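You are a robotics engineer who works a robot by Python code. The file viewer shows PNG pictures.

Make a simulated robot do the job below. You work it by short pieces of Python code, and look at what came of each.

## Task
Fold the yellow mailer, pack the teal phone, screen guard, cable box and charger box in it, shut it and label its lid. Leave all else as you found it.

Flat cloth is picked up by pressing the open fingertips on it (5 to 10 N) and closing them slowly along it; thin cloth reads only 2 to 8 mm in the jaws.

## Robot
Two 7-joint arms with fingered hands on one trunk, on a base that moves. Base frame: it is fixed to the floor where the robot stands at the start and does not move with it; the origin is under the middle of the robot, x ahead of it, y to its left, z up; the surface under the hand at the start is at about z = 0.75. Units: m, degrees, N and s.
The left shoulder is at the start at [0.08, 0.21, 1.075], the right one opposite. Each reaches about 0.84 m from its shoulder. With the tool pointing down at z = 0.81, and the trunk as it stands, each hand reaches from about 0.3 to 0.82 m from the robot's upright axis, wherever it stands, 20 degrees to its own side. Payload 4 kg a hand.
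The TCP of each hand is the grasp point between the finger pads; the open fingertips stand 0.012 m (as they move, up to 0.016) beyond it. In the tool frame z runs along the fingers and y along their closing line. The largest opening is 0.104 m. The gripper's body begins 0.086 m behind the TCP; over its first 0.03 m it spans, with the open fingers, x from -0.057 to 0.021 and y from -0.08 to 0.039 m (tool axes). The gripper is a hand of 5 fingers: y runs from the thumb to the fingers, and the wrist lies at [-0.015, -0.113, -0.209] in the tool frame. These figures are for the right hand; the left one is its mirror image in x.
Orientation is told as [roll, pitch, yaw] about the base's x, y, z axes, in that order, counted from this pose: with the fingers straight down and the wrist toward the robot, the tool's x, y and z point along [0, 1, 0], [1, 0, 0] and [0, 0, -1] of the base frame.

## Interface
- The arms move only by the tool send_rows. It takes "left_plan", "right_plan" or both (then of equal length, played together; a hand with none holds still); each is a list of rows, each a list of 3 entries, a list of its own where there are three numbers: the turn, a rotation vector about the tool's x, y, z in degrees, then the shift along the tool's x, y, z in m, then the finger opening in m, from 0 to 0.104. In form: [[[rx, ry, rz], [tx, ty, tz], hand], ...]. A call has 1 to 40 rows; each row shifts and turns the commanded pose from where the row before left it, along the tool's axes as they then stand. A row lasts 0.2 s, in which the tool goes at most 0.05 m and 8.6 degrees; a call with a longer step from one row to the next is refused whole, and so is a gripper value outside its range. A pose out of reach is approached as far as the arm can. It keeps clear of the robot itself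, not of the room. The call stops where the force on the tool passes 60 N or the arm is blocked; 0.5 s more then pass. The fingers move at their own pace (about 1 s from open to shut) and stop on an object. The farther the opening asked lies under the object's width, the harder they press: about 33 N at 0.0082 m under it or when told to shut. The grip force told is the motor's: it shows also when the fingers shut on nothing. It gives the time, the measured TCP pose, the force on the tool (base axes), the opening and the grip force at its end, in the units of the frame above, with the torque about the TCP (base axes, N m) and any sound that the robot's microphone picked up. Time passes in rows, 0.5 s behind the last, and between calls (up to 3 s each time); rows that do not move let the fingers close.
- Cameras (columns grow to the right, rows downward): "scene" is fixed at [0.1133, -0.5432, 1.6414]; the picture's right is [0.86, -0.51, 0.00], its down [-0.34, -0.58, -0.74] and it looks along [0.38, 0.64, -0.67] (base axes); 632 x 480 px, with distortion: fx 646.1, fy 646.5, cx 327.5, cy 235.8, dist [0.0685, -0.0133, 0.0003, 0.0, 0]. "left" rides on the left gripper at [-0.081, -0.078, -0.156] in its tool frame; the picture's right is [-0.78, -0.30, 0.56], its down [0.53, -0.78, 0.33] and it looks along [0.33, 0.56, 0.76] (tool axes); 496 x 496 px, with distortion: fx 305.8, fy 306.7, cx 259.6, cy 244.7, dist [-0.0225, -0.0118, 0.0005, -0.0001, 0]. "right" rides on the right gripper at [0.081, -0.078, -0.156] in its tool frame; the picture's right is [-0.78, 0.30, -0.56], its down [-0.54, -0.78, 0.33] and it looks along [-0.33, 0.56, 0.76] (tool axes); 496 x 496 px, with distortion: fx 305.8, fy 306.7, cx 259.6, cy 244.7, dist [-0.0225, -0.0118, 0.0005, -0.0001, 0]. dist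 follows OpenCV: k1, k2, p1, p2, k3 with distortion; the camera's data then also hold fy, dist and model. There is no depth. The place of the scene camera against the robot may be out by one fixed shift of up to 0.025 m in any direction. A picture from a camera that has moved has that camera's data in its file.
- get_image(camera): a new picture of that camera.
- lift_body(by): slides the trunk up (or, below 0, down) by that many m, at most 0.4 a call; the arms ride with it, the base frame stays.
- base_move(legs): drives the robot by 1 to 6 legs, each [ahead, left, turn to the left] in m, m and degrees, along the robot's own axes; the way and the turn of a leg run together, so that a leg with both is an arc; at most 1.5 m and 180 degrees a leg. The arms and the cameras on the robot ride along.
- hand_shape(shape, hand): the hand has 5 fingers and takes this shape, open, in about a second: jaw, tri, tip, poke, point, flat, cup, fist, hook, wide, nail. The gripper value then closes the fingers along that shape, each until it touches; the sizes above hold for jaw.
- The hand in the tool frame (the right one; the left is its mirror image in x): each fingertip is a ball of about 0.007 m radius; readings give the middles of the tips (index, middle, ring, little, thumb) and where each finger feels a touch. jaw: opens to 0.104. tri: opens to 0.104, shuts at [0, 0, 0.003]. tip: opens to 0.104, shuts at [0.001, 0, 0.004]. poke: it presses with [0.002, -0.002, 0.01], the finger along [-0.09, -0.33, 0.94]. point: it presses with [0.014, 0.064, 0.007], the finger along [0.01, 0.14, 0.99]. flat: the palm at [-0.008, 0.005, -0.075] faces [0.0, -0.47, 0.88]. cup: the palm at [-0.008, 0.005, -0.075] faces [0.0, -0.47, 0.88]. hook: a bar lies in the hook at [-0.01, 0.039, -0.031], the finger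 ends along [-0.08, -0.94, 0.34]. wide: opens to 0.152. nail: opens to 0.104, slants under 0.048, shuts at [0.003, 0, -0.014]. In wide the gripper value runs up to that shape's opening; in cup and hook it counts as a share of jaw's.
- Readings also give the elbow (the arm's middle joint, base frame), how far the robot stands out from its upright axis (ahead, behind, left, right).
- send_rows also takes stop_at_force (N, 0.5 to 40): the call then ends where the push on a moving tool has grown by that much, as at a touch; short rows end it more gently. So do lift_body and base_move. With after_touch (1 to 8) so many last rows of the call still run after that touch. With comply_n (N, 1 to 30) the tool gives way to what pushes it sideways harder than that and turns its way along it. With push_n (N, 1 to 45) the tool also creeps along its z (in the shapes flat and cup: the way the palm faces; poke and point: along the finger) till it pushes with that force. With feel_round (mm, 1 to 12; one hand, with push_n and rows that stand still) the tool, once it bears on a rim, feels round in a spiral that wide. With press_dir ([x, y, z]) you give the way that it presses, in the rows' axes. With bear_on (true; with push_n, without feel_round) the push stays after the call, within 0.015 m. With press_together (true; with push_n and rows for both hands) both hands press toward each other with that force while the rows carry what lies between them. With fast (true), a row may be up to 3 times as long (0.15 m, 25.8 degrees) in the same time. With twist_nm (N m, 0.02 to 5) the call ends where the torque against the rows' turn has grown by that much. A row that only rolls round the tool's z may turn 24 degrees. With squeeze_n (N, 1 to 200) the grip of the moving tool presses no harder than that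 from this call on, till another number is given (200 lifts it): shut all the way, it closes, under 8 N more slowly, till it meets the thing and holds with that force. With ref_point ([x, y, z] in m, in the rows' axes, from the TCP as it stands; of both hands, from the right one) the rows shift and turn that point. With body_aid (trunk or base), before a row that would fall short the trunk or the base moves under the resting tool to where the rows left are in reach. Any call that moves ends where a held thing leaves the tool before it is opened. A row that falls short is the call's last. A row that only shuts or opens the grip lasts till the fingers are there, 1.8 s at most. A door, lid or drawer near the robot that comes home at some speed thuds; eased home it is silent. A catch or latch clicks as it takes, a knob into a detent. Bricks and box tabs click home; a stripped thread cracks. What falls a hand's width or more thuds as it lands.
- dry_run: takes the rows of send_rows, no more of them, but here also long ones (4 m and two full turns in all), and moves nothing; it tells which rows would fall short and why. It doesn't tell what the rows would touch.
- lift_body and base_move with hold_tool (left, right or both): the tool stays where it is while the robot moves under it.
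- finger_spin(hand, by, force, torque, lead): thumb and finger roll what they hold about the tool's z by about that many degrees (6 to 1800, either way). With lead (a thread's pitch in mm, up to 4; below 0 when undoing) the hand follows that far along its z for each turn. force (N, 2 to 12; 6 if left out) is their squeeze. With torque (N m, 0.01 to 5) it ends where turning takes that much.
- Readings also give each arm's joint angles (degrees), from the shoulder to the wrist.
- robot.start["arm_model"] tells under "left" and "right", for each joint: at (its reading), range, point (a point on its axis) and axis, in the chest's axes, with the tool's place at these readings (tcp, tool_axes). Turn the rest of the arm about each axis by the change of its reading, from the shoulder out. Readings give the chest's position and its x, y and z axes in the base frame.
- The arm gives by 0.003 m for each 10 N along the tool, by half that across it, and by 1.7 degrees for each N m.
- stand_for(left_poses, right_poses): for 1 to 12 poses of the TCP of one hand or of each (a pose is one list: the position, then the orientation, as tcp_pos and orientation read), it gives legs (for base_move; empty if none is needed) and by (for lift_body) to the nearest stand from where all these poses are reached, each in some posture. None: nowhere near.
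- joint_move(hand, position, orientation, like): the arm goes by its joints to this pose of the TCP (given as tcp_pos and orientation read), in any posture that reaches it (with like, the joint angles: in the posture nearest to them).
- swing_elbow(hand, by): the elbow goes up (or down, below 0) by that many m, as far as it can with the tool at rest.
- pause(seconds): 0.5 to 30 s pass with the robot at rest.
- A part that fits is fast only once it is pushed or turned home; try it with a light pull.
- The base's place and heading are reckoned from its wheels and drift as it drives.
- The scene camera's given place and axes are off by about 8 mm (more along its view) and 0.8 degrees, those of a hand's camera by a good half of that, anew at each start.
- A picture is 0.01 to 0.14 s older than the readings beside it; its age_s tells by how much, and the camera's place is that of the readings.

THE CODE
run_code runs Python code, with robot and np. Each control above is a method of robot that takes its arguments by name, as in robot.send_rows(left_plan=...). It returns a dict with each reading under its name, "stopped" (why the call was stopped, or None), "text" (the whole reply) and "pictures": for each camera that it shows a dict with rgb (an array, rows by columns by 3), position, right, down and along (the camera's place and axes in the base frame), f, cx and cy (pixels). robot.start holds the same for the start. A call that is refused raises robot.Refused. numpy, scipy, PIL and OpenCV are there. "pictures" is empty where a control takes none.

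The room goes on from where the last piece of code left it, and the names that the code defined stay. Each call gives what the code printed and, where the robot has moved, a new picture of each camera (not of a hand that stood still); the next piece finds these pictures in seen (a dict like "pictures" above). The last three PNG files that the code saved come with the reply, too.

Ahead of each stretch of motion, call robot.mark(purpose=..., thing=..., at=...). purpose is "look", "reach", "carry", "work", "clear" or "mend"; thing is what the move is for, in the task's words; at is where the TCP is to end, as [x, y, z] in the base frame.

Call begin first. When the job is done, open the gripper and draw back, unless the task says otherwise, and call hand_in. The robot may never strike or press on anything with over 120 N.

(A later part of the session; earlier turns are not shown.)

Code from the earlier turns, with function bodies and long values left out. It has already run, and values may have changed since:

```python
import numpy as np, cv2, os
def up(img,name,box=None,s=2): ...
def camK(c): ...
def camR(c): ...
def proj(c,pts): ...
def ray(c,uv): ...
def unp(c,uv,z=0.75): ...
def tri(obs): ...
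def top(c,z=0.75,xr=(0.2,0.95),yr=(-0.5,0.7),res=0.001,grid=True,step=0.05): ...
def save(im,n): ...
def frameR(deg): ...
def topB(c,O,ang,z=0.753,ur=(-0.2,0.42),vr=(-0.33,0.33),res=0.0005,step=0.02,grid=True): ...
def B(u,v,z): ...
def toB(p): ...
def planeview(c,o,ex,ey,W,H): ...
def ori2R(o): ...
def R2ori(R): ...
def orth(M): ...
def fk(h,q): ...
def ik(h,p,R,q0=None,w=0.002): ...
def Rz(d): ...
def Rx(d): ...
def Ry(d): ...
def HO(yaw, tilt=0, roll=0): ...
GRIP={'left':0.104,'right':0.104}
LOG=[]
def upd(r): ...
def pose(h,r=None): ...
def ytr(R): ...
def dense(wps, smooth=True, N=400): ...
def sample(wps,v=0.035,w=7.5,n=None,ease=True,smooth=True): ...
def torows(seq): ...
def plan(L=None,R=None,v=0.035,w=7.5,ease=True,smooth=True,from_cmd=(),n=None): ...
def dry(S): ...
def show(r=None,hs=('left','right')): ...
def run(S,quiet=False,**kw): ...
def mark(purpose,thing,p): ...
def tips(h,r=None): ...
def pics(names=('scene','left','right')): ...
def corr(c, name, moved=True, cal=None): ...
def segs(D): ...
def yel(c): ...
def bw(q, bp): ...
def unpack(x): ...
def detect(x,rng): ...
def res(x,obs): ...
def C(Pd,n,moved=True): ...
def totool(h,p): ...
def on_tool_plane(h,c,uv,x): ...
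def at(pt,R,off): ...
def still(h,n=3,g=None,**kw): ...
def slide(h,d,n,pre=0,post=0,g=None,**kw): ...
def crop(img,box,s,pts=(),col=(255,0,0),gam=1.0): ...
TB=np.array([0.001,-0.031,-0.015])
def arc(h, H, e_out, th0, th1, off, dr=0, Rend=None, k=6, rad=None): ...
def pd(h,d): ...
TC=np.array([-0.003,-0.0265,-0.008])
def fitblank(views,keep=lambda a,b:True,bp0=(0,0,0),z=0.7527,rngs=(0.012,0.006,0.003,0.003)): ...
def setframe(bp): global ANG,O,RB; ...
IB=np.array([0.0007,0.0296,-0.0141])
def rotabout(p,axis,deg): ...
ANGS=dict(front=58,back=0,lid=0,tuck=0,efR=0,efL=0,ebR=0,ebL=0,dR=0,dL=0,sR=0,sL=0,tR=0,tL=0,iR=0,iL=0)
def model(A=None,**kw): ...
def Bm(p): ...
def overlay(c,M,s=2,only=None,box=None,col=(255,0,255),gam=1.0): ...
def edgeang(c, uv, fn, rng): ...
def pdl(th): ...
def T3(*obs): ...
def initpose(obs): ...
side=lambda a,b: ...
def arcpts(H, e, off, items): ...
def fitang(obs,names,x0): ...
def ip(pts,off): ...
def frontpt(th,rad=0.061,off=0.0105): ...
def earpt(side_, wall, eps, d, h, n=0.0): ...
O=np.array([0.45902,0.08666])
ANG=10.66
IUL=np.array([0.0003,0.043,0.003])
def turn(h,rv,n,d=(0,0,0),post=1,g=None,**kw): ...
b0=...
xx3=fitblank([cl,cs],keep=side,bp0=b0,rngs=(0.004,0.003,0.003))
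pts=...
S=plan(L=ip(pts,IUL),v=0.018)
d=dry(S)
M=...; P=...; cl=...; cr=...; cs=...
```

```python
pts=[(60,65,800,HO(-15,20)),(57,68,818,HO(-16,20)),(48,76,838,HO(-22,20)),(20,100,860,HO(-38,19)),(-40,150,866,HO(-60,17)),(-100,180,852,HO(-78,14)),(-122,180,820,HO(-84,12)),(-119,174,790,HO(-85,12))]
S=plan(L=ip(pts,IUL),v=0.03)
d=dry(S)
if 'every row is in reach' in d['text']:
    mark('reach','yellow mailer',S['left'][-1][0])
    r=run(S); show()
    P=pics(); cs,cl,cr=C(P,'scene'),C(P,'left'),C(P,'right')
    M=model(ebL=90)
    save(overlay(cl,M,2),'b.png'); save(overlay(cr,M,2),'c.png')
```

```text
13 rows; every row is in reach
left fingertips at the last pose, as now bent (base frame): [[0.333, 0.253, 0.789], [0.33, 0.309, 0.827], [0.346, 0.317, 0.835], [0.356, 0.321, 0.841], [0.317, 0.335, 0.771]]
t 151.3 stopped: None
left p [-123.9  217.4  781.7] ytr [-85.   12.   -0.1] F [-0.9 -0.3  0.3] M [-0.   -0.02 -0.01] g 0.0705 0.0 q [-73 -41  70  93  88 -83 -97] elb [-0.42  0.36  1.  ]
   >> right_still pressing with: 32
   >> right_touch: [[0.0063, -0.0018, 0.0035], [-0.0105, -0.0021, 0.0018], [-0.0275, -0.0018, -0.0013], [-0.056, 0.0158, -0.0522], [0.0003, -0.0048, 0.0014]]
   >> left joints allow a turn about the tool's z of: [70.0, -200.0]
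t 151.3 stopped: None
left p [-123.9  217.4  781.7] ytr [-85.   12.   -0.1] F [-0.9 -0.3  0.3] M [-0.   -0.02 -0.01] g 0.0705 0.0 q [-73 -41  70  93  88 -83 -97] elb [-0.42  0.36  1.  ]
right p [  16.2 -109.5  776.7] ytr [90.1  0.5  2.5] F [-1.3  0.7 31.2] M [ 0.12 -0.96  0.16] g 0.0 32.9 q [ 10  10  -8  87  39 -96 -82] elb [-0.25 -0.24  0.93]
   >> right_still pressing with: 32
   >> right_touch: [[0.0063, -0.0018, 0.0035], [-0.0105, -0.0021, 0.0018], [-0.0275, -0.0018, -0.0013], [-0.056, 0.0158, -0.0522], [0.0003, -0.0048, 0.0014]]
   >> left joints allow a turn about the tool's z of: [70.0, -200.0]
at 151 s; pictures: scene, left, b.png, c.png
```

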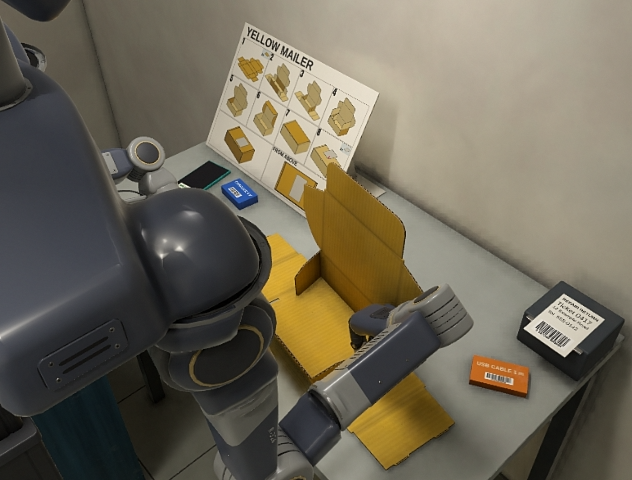

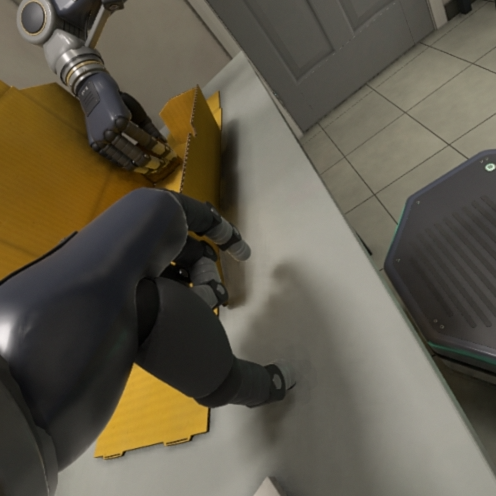

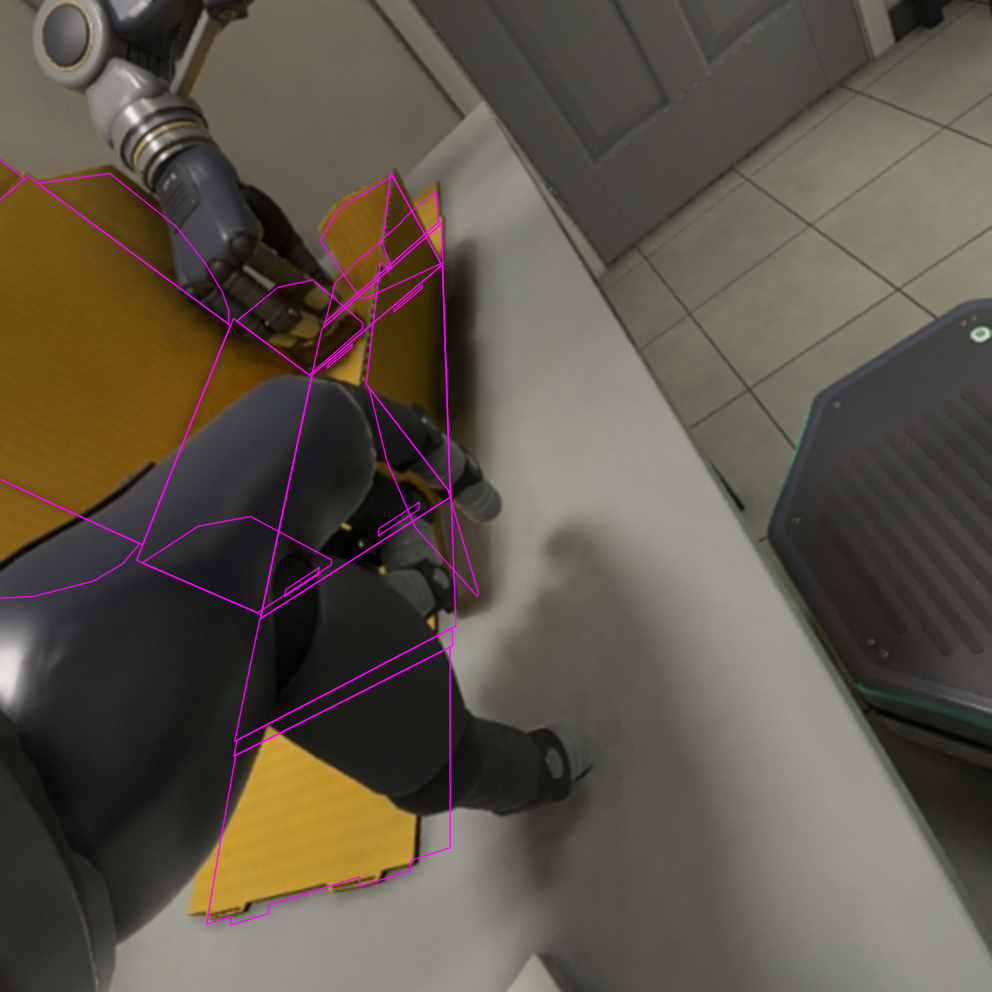

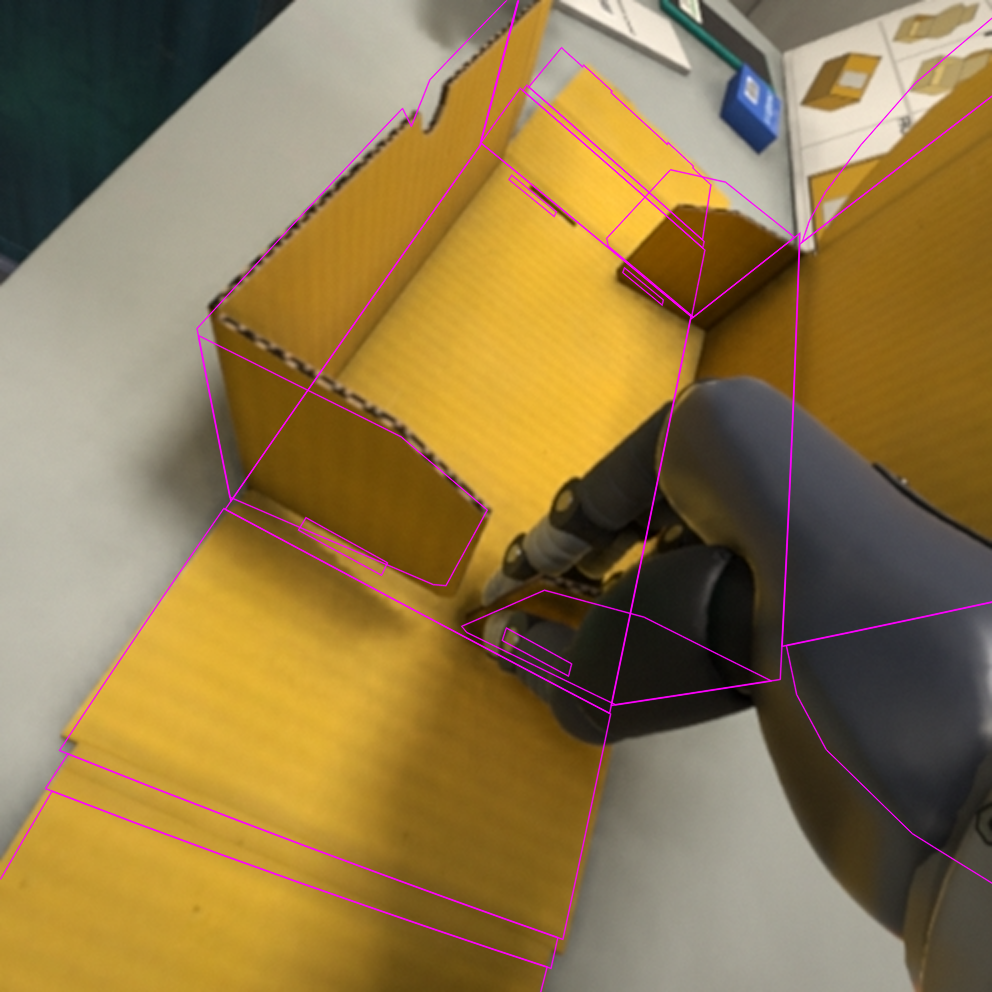

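```python
b0=initpose([(cl,(-0.069,0.268),(417/2,860/2)),(cl,(0.069,0.268),(189/2,913/2)),(cr,(-0.075,-0.189),(62/2,738/2)),(cr,(0.075,-0.189),(562/2,952/2))])
xx=fitblank([cl],keep=lambda a,b: side(a,b) and a[1]>0,bp0=b0,rngs=(0.004,0.003,0.003))
xx3=fitblank([cl,cr,cs],keep=side,bp0=b0,rngs=(0.004,0.003,0.003))
setframe(xx3)
M=model(ebL=100,front=75)
save(overlay(cl,M,2),'b.png'); save(overlay(cr,M,4,box=(190,0,450,200)),'c.png'); save(overlay(cs,M,4,box=(250,150,430,380)),'a.png')
print(tips('left')*1000)
```

```text
init [ 5.9 -1. ] -1.85 [-0.5  0.1 -0.7  2.9 -0.4  2.1 -1.8 -0.8]
n 6 med 0.07 shift(u,v) mm [ 3.1 -1.6] turn -2.74
n 29 med 0.25 shift(u,v) mm [ 6.9 -1.7] turn -2.51
frame [0.47855181 0.09165368] 4.14780012961406
[[-134.96857233  172.13921909  788.65100756]
 [-134.22862536  228.06987999  826.35331054]
 [-117.36965392  234.18059011  834.80874096]
 [-106.63579354  238.5205869   840.71709685]
 [-146.2745214   254.36988635  770.80435867]]
at 151 s; pictures: b.png, c.png, a.png
```

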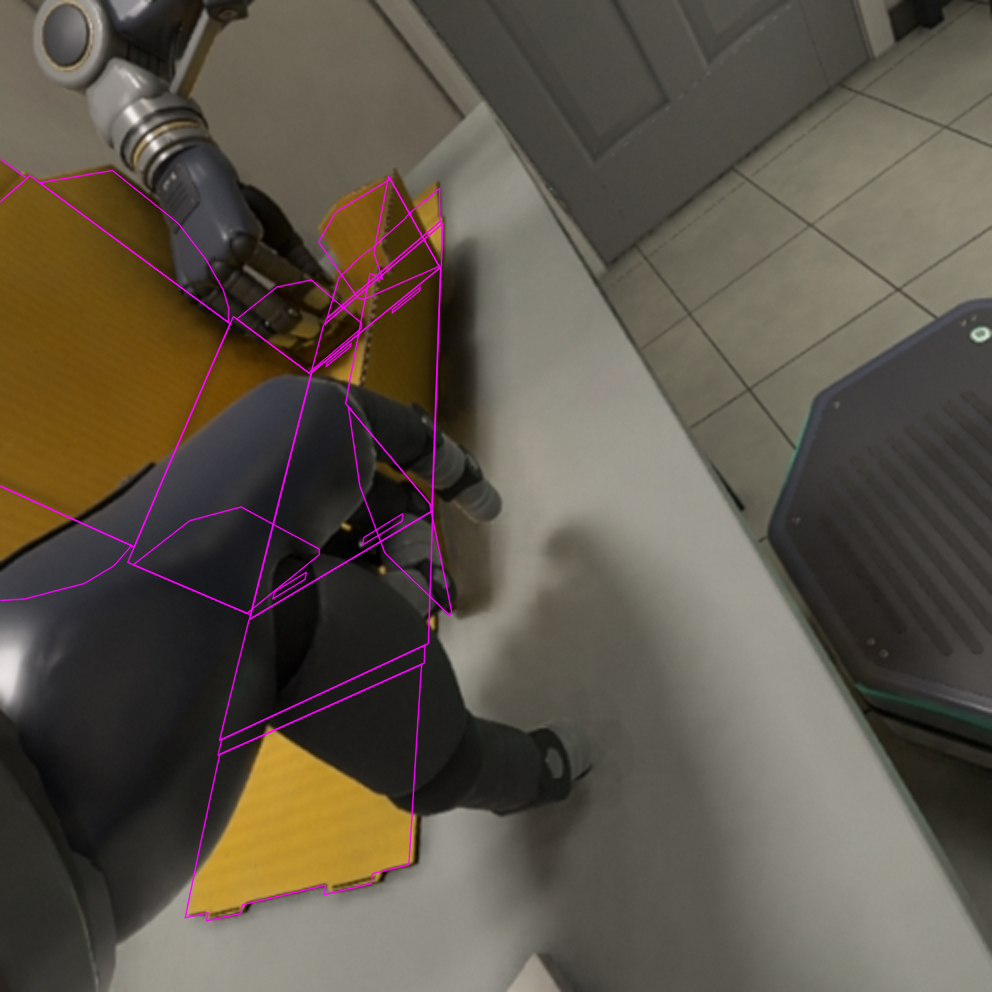

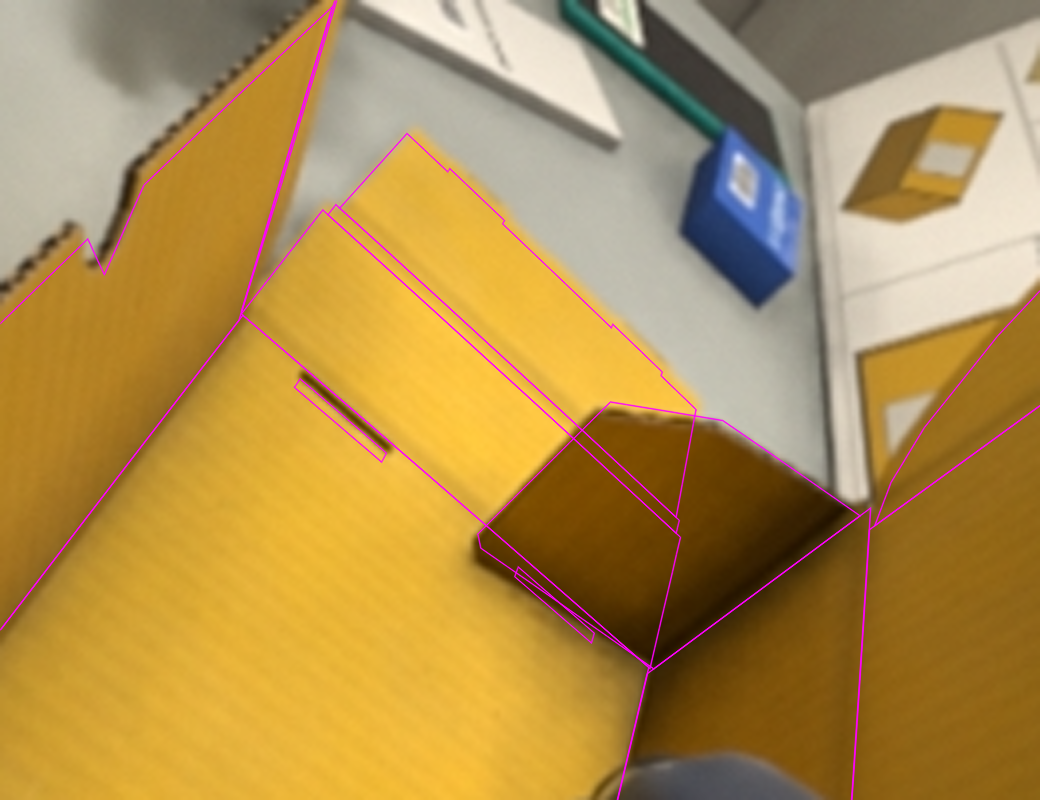

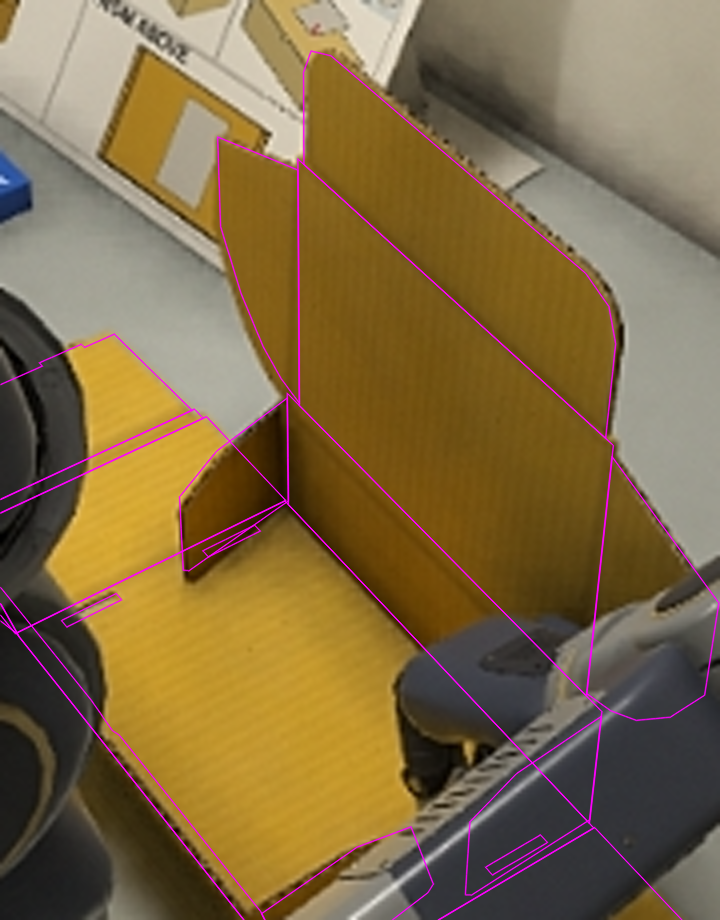

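```python
ANGS.update(ebL=100,front=73)
pts=[]
for eps,d,h,yaw,tl in [(-11,58,37,-83,12),(15,57,34,-83,12),(45,55,30,-83,11),(75,54,25,-83,9),(105,53,21,-83,7),(135,53,19,-83,5),(165,53,18,-83,4)]:
    q=earpt('fL',73,eps,d/1000,h/1000,0.00825)*1000+np.array([1.5,0,0]); print(eps,np.round(q,1))
    pts.append((q[0],q[1],q[2],HO(yaw,tl)))
S=plan(L=ip(pts,IUL),v=0.018)
d=dry(S)
if 'every row is in reach' in d['text']:
    mark('work','yellow mailer',S['left'][-1][0])
    r=run(S); show()
    P=pics(); cs,cl,cr=C(P,'scene'),C(P,'left'),C(P,'right')
    M=model(efL=163)
    save(overlay(cl,M,2),'b.png'); save(overlay(cr,M,2),'c.png')
```

```text
-11 [-102.1  170.4  782.3]
15 [-76.5 172.2 787. ]
45 [-50.2 159.7 790.9]
75 [-32.5 136.9 791. ]
105 [-28.1 109.3 788.2]
135 [-37.1  83.4 783.3]
165 [-57.5  65.9 776.1]
13 rows; left hand would fall short: row 9 (row 9: joint 1 at its end (1 is at the shoulder); short by 0.009 m and 1.0 degrees; another posture of the arm reaches the last pose; with body_aid the robot looks for a place from which the rows are in reach)
left fingertips at the last pose, as now bent (base frame): [[0.418, 0.154, 0.778], [0.416, 0.204, 0.823], [0.432, 0.21, 0.832], [0.442, 0.214, 0.838], [0.401, 0.237, 0.772]]
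at 151 s; pictures: scene
```

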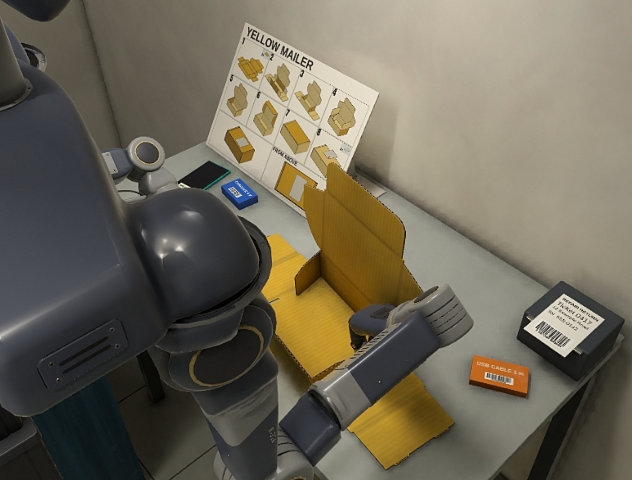

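```python
am=robot.start['arm_model']['left']
print(am if not isinstance(am,dict) else {k:(v if k!='joints' else [(j['range']) for j in v]) for k,v in am.items()})
def fpath(yaws,tls):
    pts=[]
    for (eps,d,h),yaw,tl in zip([(-11,58,37),(15,57,34),(45,55,30),(75,54,25),(105,53,21),(135,53,19),(165,53,18)],yaws,tls):
        q=earpt('fL',73,eps,d/1000,h/1000,0.00825)*1000+np.array([1.5,0,0])
        pts.append((q[0],q[1],q[2],HO(yaw,tl)))
    return pts
for yaws,tls in [([-80,-76,-72,-70,-70,-70,-70],[12,12,11,9,7,5,4]),([-83]*7,[12]*7),([-86,-88,-90,-90,-90,-90,-90],[12,12,11,9,7,5,4]),([-80,-76,-72,-70,-70,-72,-74],[12,12,12,12,11,10,9])]:
    S=plan(L=ip(fpath(yaws,tls),IUL),v=0.018); d=dry(S)
```

```text
{'at': [30.63, 51.03, -19.23, 106.4, 25.3, -115.13, 5.94], 'range': [[-107.0, 107.0], [-66.0, 124.0], [-147.0, 147.0], [2.0, 147.0], [-164.0, 164.0], [-115.0, 115.0], [-172.0, 172.0]], 'point': [[0.077, 0.2092, 0.0704], [0.0772, 0.2093, 0.0004], [0.1376, 0.245, -0.056], [0.2649, 0.3279, -0.2023], [0.2923, 0.3111, -0.1097], [0.3862, 0.2919, 0.0704], [0.4285, 0.292, 0.0147]], 'axis': [[-0.0026, -0.0007, 1.0], [0.5095, -0.8604, 0.0007], [-0.6706, -0.3966, 0.6269], [0.3035, -0.9178, -0.256], [-0.46, 0.0941, -0.8829], [-0.0822, -0.9946, -0.0632], [-0.6051, -0.0006, 0.7962]], 'slides': [False, False, False, False, False, False, False], 'tcp': [0.5005, 0.2771, -0.1384], 'tool_axes': [[-0.0001, 1.0, 0.0007], [1.0, 0.0001, 0.0041], [0.0041, 0.0007, -1.0]]}
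12 rows; every row is in reach
left fingertips at the last pose, as now bent (base frame): [[0.417, 0.153, 0.778], [0.404, 0.202, 0.823], [0.419, 0.212, 0.832], [0.428, 0.218, 0.838], [0.383, 0.231, 0.772]]
13 rows; left hand would fall short: row 9 (row 9: joint 1 at its end (1 is at the shoulder); short by 0.004 m and 0.0 degrees; another posture of the arm reaches the last pose; with body_aid the robot looks for a place from which the rows are in reach)
left fingertips at the last pose, as now bent (base frame): [[0.417, 0.154, 0.777], [0.415, 0.209, 0.816], [0.43, 0.217, 0.824], [0.441, 0.222, 0.83], [0.402, 0.235, 0.76]]
13 rows; left hand would fall short: row 7, 8, 9 (row 7: joint 1 at its end (1 is at the shoulder); short by 0.014 m and 1.0 degrees; another posture of the arm reaches the last pose; with body_aid the robot looks for a place from which the rows are in reach)
left fingertips at the last pose, as now bent (base frame): [[0.418, 0.154, 0.778], [0.422, 0.203, 0.823], [0.439, 0.208, 0.832], [0.45, 0.21, 0.838], [0.412, 0.238, 0.772]]
12 rows; every row is in reach
left fingertips at the last pose, as now bent (base frame): [[0.418, 0.154, 0.777], [0.407, 0.206, 0.819], [0.421, 0.216, 0.827], [0.431, 0.222, 0.833], [0.389, 0.233, 0.764]]
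at 151 s; pictures: scene
```

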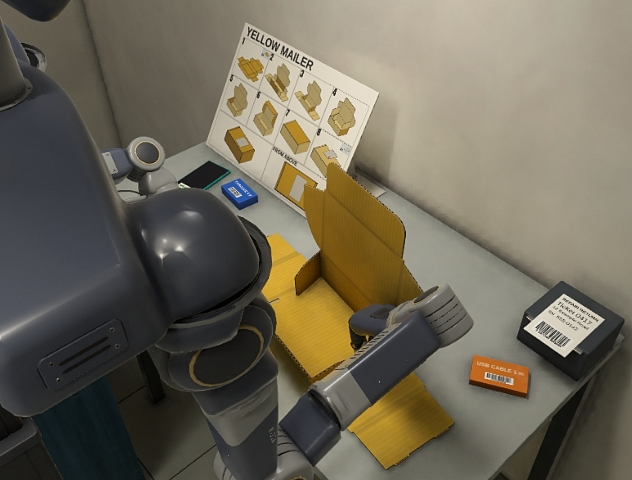

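```python
S=plan(L=ip(fpath([-80,-76,-72,-70,-70,-72,-74],[12,12,11,10,8,6,5]),IUL),v=0.018)
d=dry(S)
if 'every row is in reach' in d['text']:
    mark('work','yellow mailer',S['left'][-1][0])
    r=run(S); show()
    P=pics(); cs,cl,cr=C(P,'scene'),C(P,'left'),C(P,'right')
    M=model(efL=163)
    save(overlay(cl,M,2),'b.png'); save(overlay(cr,M,2),'c.png')
```

```text
12 rows; every row is in reach
left fingertips at the last pose, as now bent (base frame): [[0.417, 0.154, 0.777], [0.408, 0.203, 0.822], [0.422, 0.213, 0.831], [0.432, 0.218, 0.837], [0.388, 0.233, 0.77]]
t 154.2 stopped: None
left p [-67.8 105.3 774.7] ytr [-74.1   5.2   0.4] F [0.3 0.4 0.6] M [0.02 0.03 0.  ] g 0.0702 0.0 q [-92 -32  69  99  68 -66 -67] elb [-0.38  0.33  0.98]
   >> left_touch: [[-0.0068, 0.0417, 0.003], -, -, -, -]
   >> right_still pressing with: 32
   >> right_touch: [[0.0059, -0.0018, 0.0036], [-0.0106, -0.0021, 0.002], [-0.027, -0.0016, -0.0006], [-0.0562, 0.0161, -0.0517], [-0.0003, -0.0055, 0.0014]]
   >> left joints allow a turn about the tool's z of: [20.0, -160.0]
t 154.2 stopped: None
left p [-67.8 105.3 774.7] ytr [-74.1   5.2   0.4] F [0.3 0.4 0.6] M [0.02 0.03 0.  ] g 0.0702 0.0 q [-92 -32  69  99  68 -66 -67] elb [-0.38  0.33  0.98]
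right p [  14.2 -106.   776.9] ytr [92.7  0.5  2.7] F [-1.6  0.3 32. ] M [ 0.16 -0.9   0.15] g 0.0 33.0 q [ 10  11  -8  86  39 -96 -82] elb [-0.25 -0.25  0.93]
   >> left_touch: [[-0.0068, 0.0417, 0.003], -, -, -, -]
   >> right_still pressing with: 32
   >> right_touch: [[0.0059, -0.0018, 0.0036], [-0.0106, -0.0021, 0.002], [-0.027, -0.0016, -0.0006], [-0.0562, 0.0161, -0.0517], [-0.0003, -0.0055, 0.0014]]
   >> left joints allow a turn about the tool's z of: [20.0, -160.0]
at 154 s; pictures: scene, left, b.png, c.png
```

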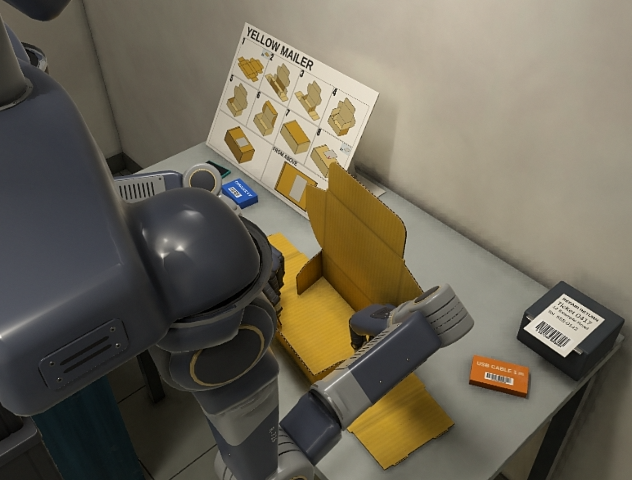

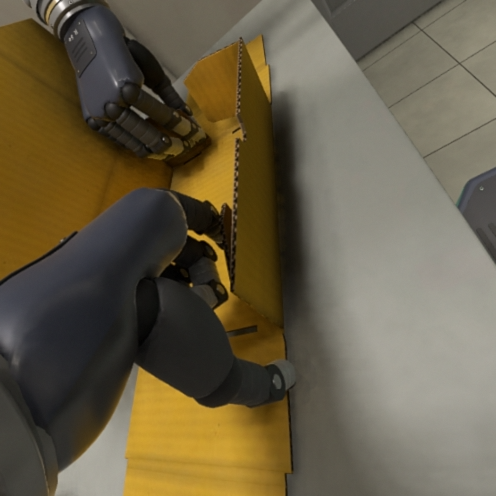

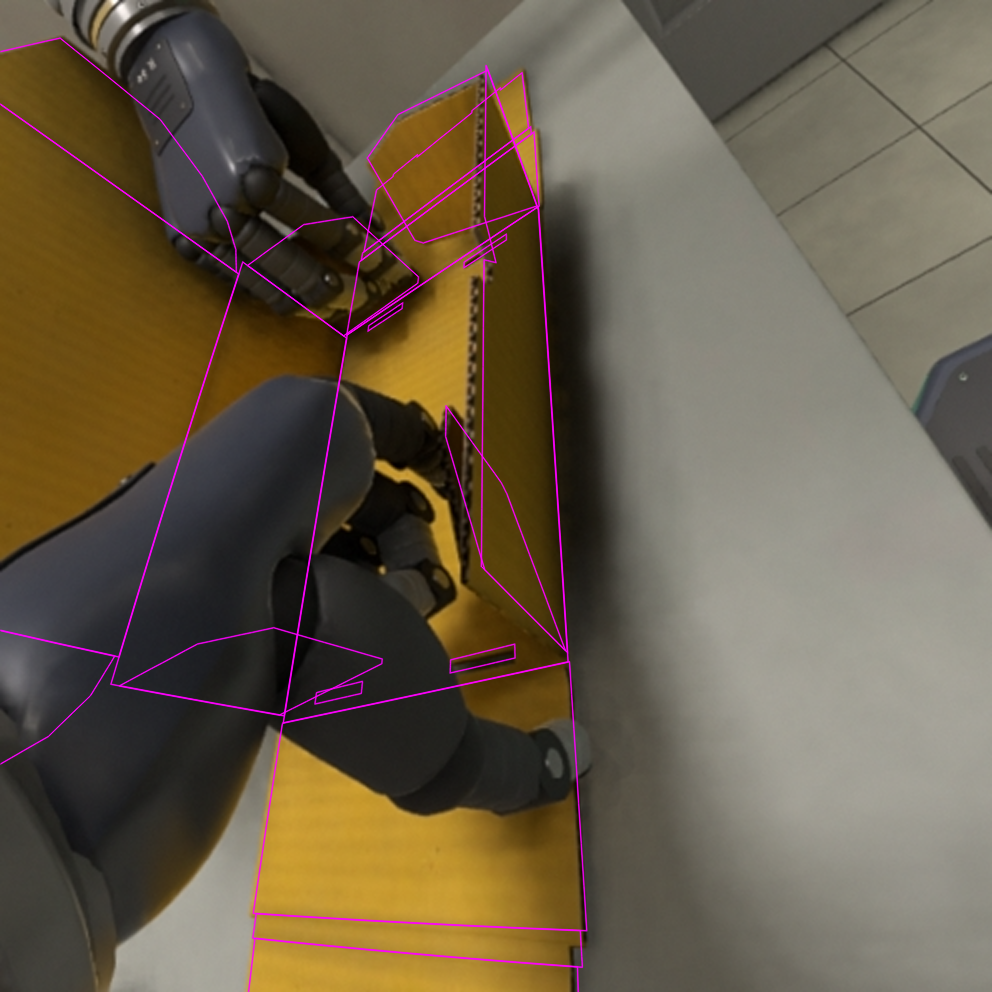

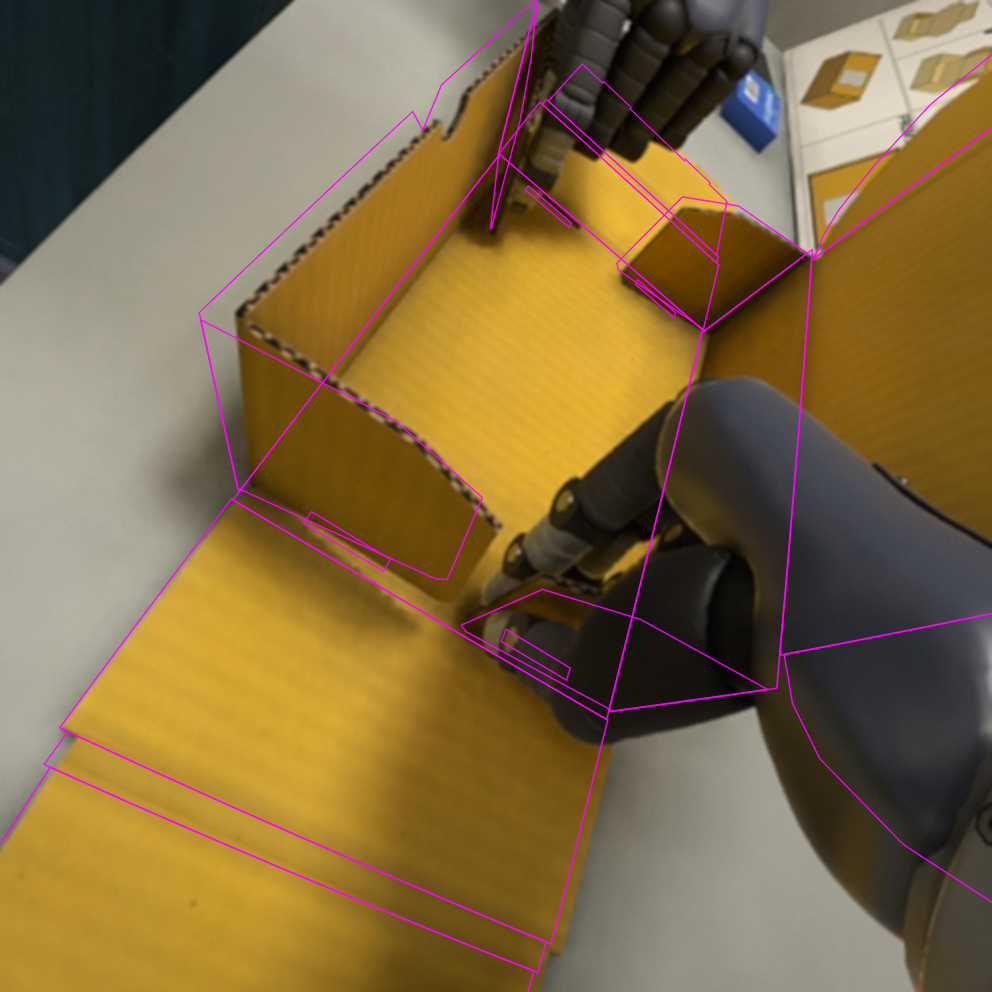

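```python
TUL=np.array([0.0017,-0.0424,0.002])
wp=ip([(-53,66,795,HO(-66,3)),(-50,66,813,HO(-45,1)),(-42,52,817,HO(-18,3))],IUL)+ip([(-103,37,810,HO(-9,4)),(-90,31,809,HO(-8,4))],TUL)
S=plan(L=wp,v=0.025)
d=dry(S)
if 'every row is in reach' in d['text']:
    mark('work','yellow mailer',at((-0.081,0.03,0.809),HO(-8,4),TUL))
    r=run(S)
    S=plan(L=ip([(-80.5,30,809,HO(-8,4))],TUL),v=0.004,ease=False)
    r=run(S,stop_at_force=6); show()
    print(tips('left')[4]*1000)
    P=pics(); cs,cl,cr=C(P,'scene'),C(P,'left'),C(P,'right')
    M=model(efL=92,front=90)
    save(overlay(cl,M,2),'b.png'); save(overlay(cr,M,2),'c.png')
```

```text
11 rows; every row is in reach
left fingertips at the last pose, as now bent (base frame): [[0.47, 0.11, 0.815], [0.422, 0.121, 0.861], [0.42, 0.138, 0.87], [0.419, 0.149, 0.876], [0.386, 0.116, 0.81]]
t 156.9 stopped: None
left p [-50.5  23.6 814.1] ytr [-7.8  3.7 -0.2] F [-0.2 -0.8  0. ] M [0.01 0.03 0.02] g 0.0705 0.0 q [-58 -13  14 114 -18 -66  32] elb [-0.4   0.23  0.94]
   >> left_touch: [-, -, -, -, [0.0017, -0.0364, 0.0016]]
   >> right_still pressing with: 32
   >> right_touch: [[0.0059, -0.0019, 0.004], [-0.0102, -0.0013, 0.0018], [-0.0276, -0.0014, -0.001], [-0.0555, 0.0152, -0.052], [-0.0002, -0.0051, 0.002]]
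   >> left joints allow a turn about the tool's z of: [110.0, -80.0]
t 158.1 stopped: None
left p [-38.4  23.7 813.5] ytr [-7.9  4.   0.3] F [-0.4  0.  -1.2] M [-0.03 -0.04  0.02] g 0.0701 0.0 q [-57 -11  15 113 -17 -66  30] elb [-0.4   0.22  0.93]
   >> left_touch: [-, -, -, -, [0.0032, -0.0367, 0.002]]
   >> right_still pressing with: 32
   >> right_touch: [[0.0065, -0.0005, 0.0038], [-0.0098, -0.0029, 0.0018], [-0.0276, -0.0028, 0.0001], [-0.0558, 0.0163, -0.0521], [0.0005, -0.0054, 0.0014]]
   >> left joints allow a turn about the tool's z of: [110.0, -200.0]
t 158.1 stopped: None
left p [-38.4  23.7 813.5] ytr [-7.9  4.   0.3] F [-0.4  0.  -1.2] M [-0.03 -0.04  0.02] g 0.0701 0.0 q [-57 -11  15 113 -17 -66  30] elb [-0.4   0.22  0.93]
right p [  14.3 -106.4  776.7] ytr [92.5  0.4  2.8] F [ 0.2  2.2 31.8] M [ 0.19 -0.81  0.13] g 0.0 32.7 q [ 10  11  -8  86  39 -96 -82] elb [-0.25 -0.25  0.92]
   >> left_touch: [-, -, -, -, [0.0032, -0.0367, 0.002]]
   >> right_still pressing with: 32
   >> right_touch: [[0.0065, -0.0005, 0.0038], [-0.0098, -0.0029, 0.0018], [-0.0276, -0.0028, 0.0001], [-0.0558, 0.0163, -0.0521], [0.0005, -0.0054, 0.0014]]
   >> left joints allow a turn about the tool's z of: [110.0, -200.0]
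[-79.87988161  31.90650825 808.85902558]
at 158 s; pictures: scene, left, b.png, c.png
```

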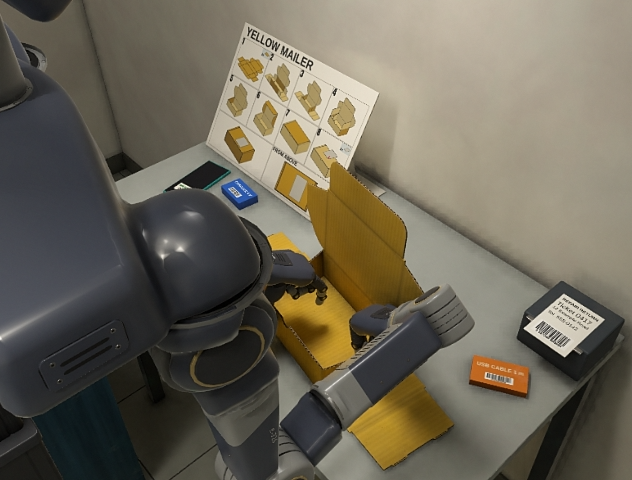

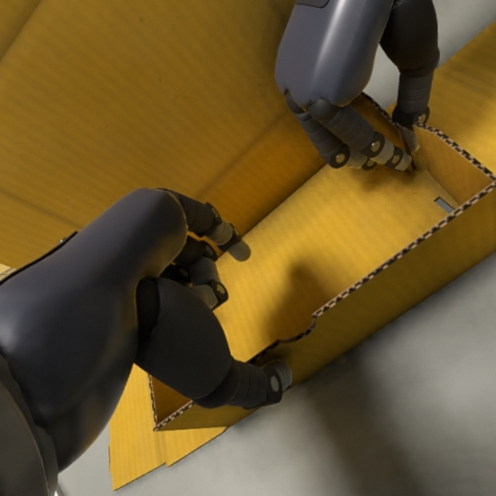

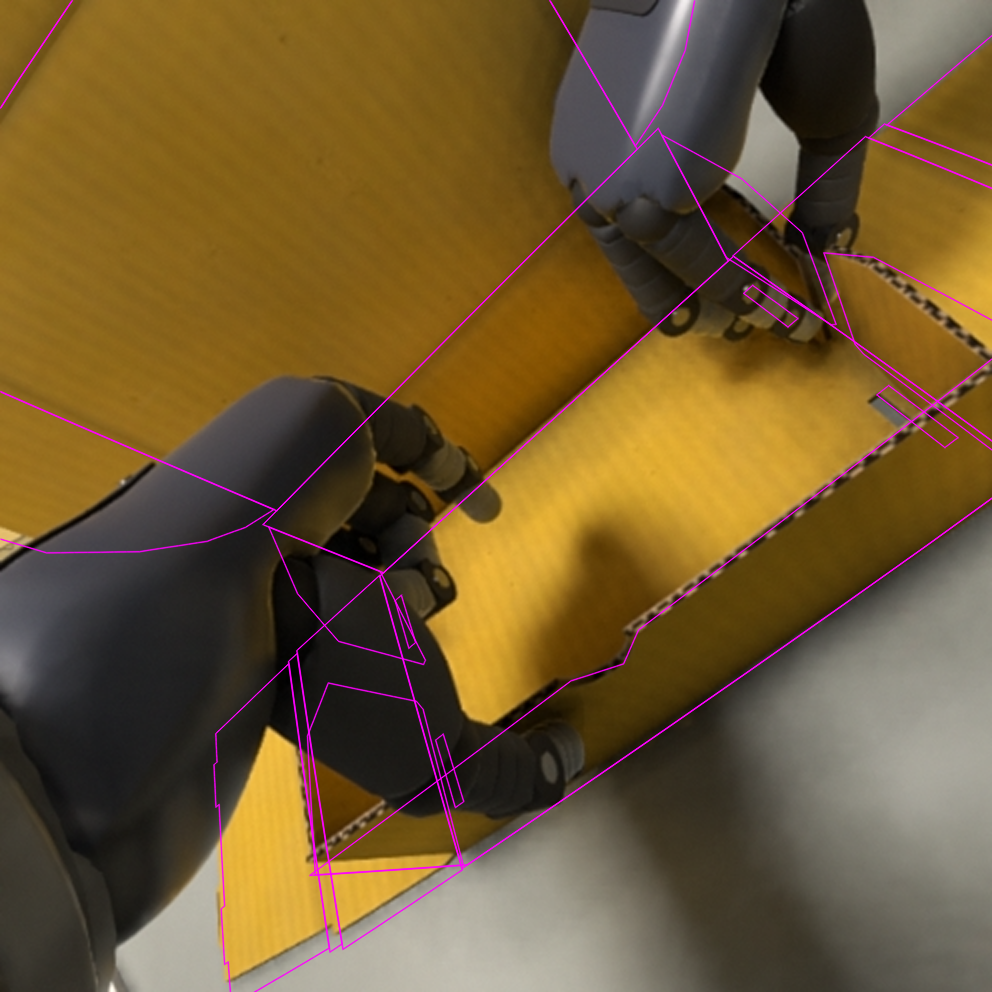

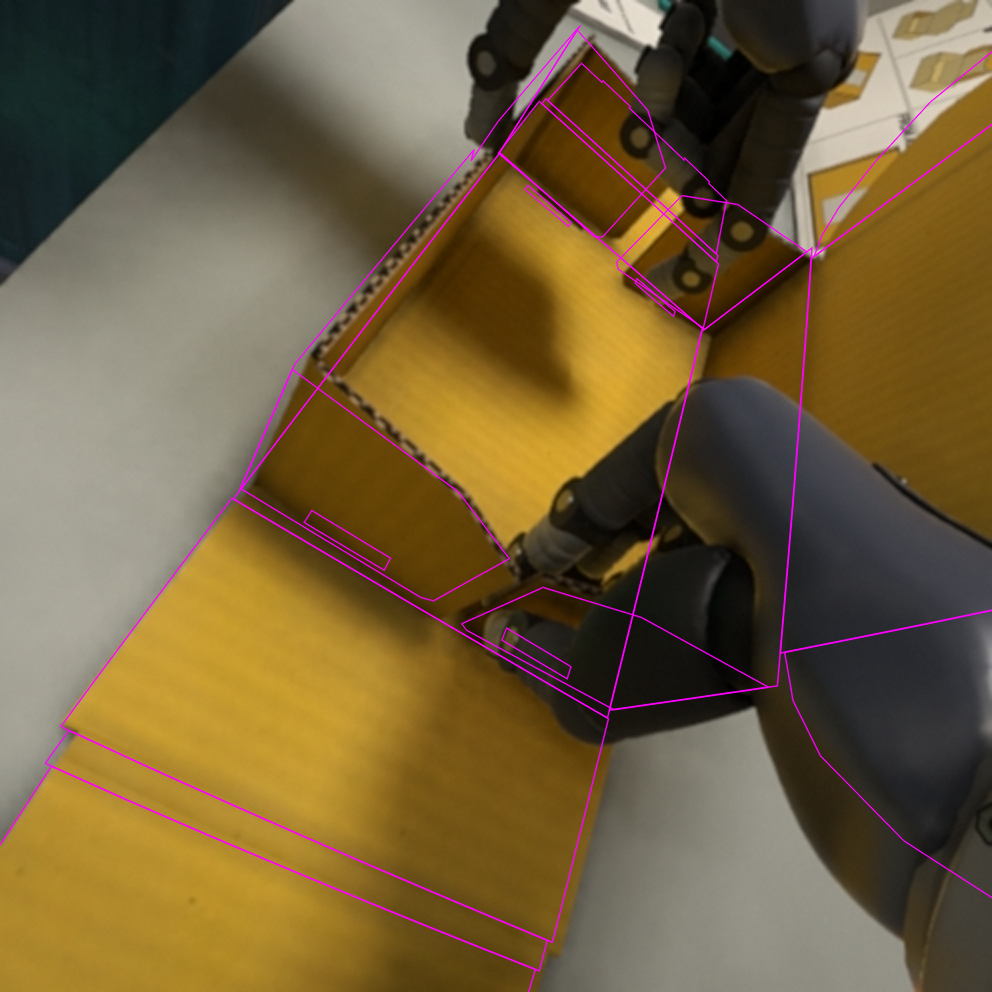

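```python
TBL=np.array([-0.001,-0.031,-0.015])
print(TB,TC,IB)
wp=ip([(-90,33,816,HO(-8,4),0.07),(-93,60,846,HO(-12,4),0.066),(-75,170,850,HO(-28,5),0.058)],TUL)+ip([(-20,268,820,HO(-44,6),0.048),(14,292,772,HO(-50,6),0.046)],TBL)
S=plan(L=wp,v=0.035)
d=dry(S)
if 'every row is in reach' in d['text']:
    mark('reach','yellow mailer',S['left'][-1][0])
    r=run(S); show()
    print(tips('left')*1000); print(r['left_fingertips'])
    P=pics(); cs,cl,cr=C(P,'scene'),C(P,'left'),C(P,'right')
    xx=fitblank([cl],keep=lambda a,b: side(a,b) and a[1]>0,rngs=(0.005,0.003,0.003))
    xx3=fitblank([cl,cr,cs],keep=side,rngs=(0.005,0.003,0.003))
    M=model(efL=92,front=87)
    save(overlay(cl,M,2),'b.png'); save(overlay(cr,M,2),'c.png')
```

```text
[ 0.001 -0.031 -0.015] [-0.003  -0.0265 -0.008 ] [ 0.0007  0.0296 -0.0141]
11 rows; every row is in reach
left fingertips at the last pose, as now bent (base frame): [[0.527, 0.331, 0.763], [0.497, 0.373, 0.808], [0.506, 0.388, 0.817], [0.513, 0.396, 0.822], [0.469, 0.393, 0.756]]
t 161.2 stopped: None
left p [ 40.9 266.5 761.1] ytr [-50.5   6.2   0.1] F [-0.2  0.1  0.1] M [ 0.01 -0.    0.03] g 0.0469 4.4 q [ -13   27   62   73   18  -96 -101] elb [-0.21  0.14  0.95]
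   >> right_still pressing with: 32
   >> right_touch: [[0.0067, -0.0012, 0.0043], [-0.0103, -0.0018, 0.002], [-0.027, -0.0031, -0.0006], [-0.0561, 0.0161, -0.0519], [-0.0005, -0.005, 0.0025]]
   >> left joints allow a turn about the tool's z of: [90.0, -260.0]
t 161.2 stopped: None
left p [ 40.9 266.5 761.1] ytr [-50.5   6.2   0.1] F [-0.2  0.1  0.1] M [ 0.01 -0.    0.03] g 0.0469 4.4 q [ -13   27   62   73   18  -96 -101] elb [-0.21  0.14  0.95]
right p [  14.4 -106.5  776.6] ytr [92.6  0.4  2.8] F [-1.1  0.6 32.5] M [ 0.13 -0.8   0.15] g 0.0 32.9 q [ 10  11  -8  86  39 -96 -82] elb [-0.25 -0.25  0.93]
   >> right_still pressing with: 32
   >> right_touch: [[0.0067, -0.0012, 0.0043], [-0.0103, -0.0018, 0.002], [-0.027, -0.0031, -0.0006], [-0.0561, 0.0161, -0.0519], [-0.0005, -0.005, 0.0025]]
   >> left joints allow a turn about the tool's z of: [90.0, -260.0]
[[ 57.64548849 244.40372135 777.68349006]
 [ 41.61394441 279.05225091 809.39624765]
 [ 52.59916768 292.12360459 815.82700052]
 [ 59.78736671 300.99692098 822.03619137]
 [ 20.45118556 290.70404576 770.62985351]]
[[-0.0011, 0.0293, -0.0135], [0.0086, -0.004, -0.049], [0.0254, -0.0064, -0.0557], [0.0366, -0.008, -0.0621], [-0.0004, -0.0305, -0.0129]]
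n 25 med 0.35 shift(u,v) mm [-4.5  1.7] turn -2.28
n 34 med 0.42 shift(u,v) mm [0.8 1.9] turn -0.97
at 161 s; pictures: scene, left, b.png, c.png
```

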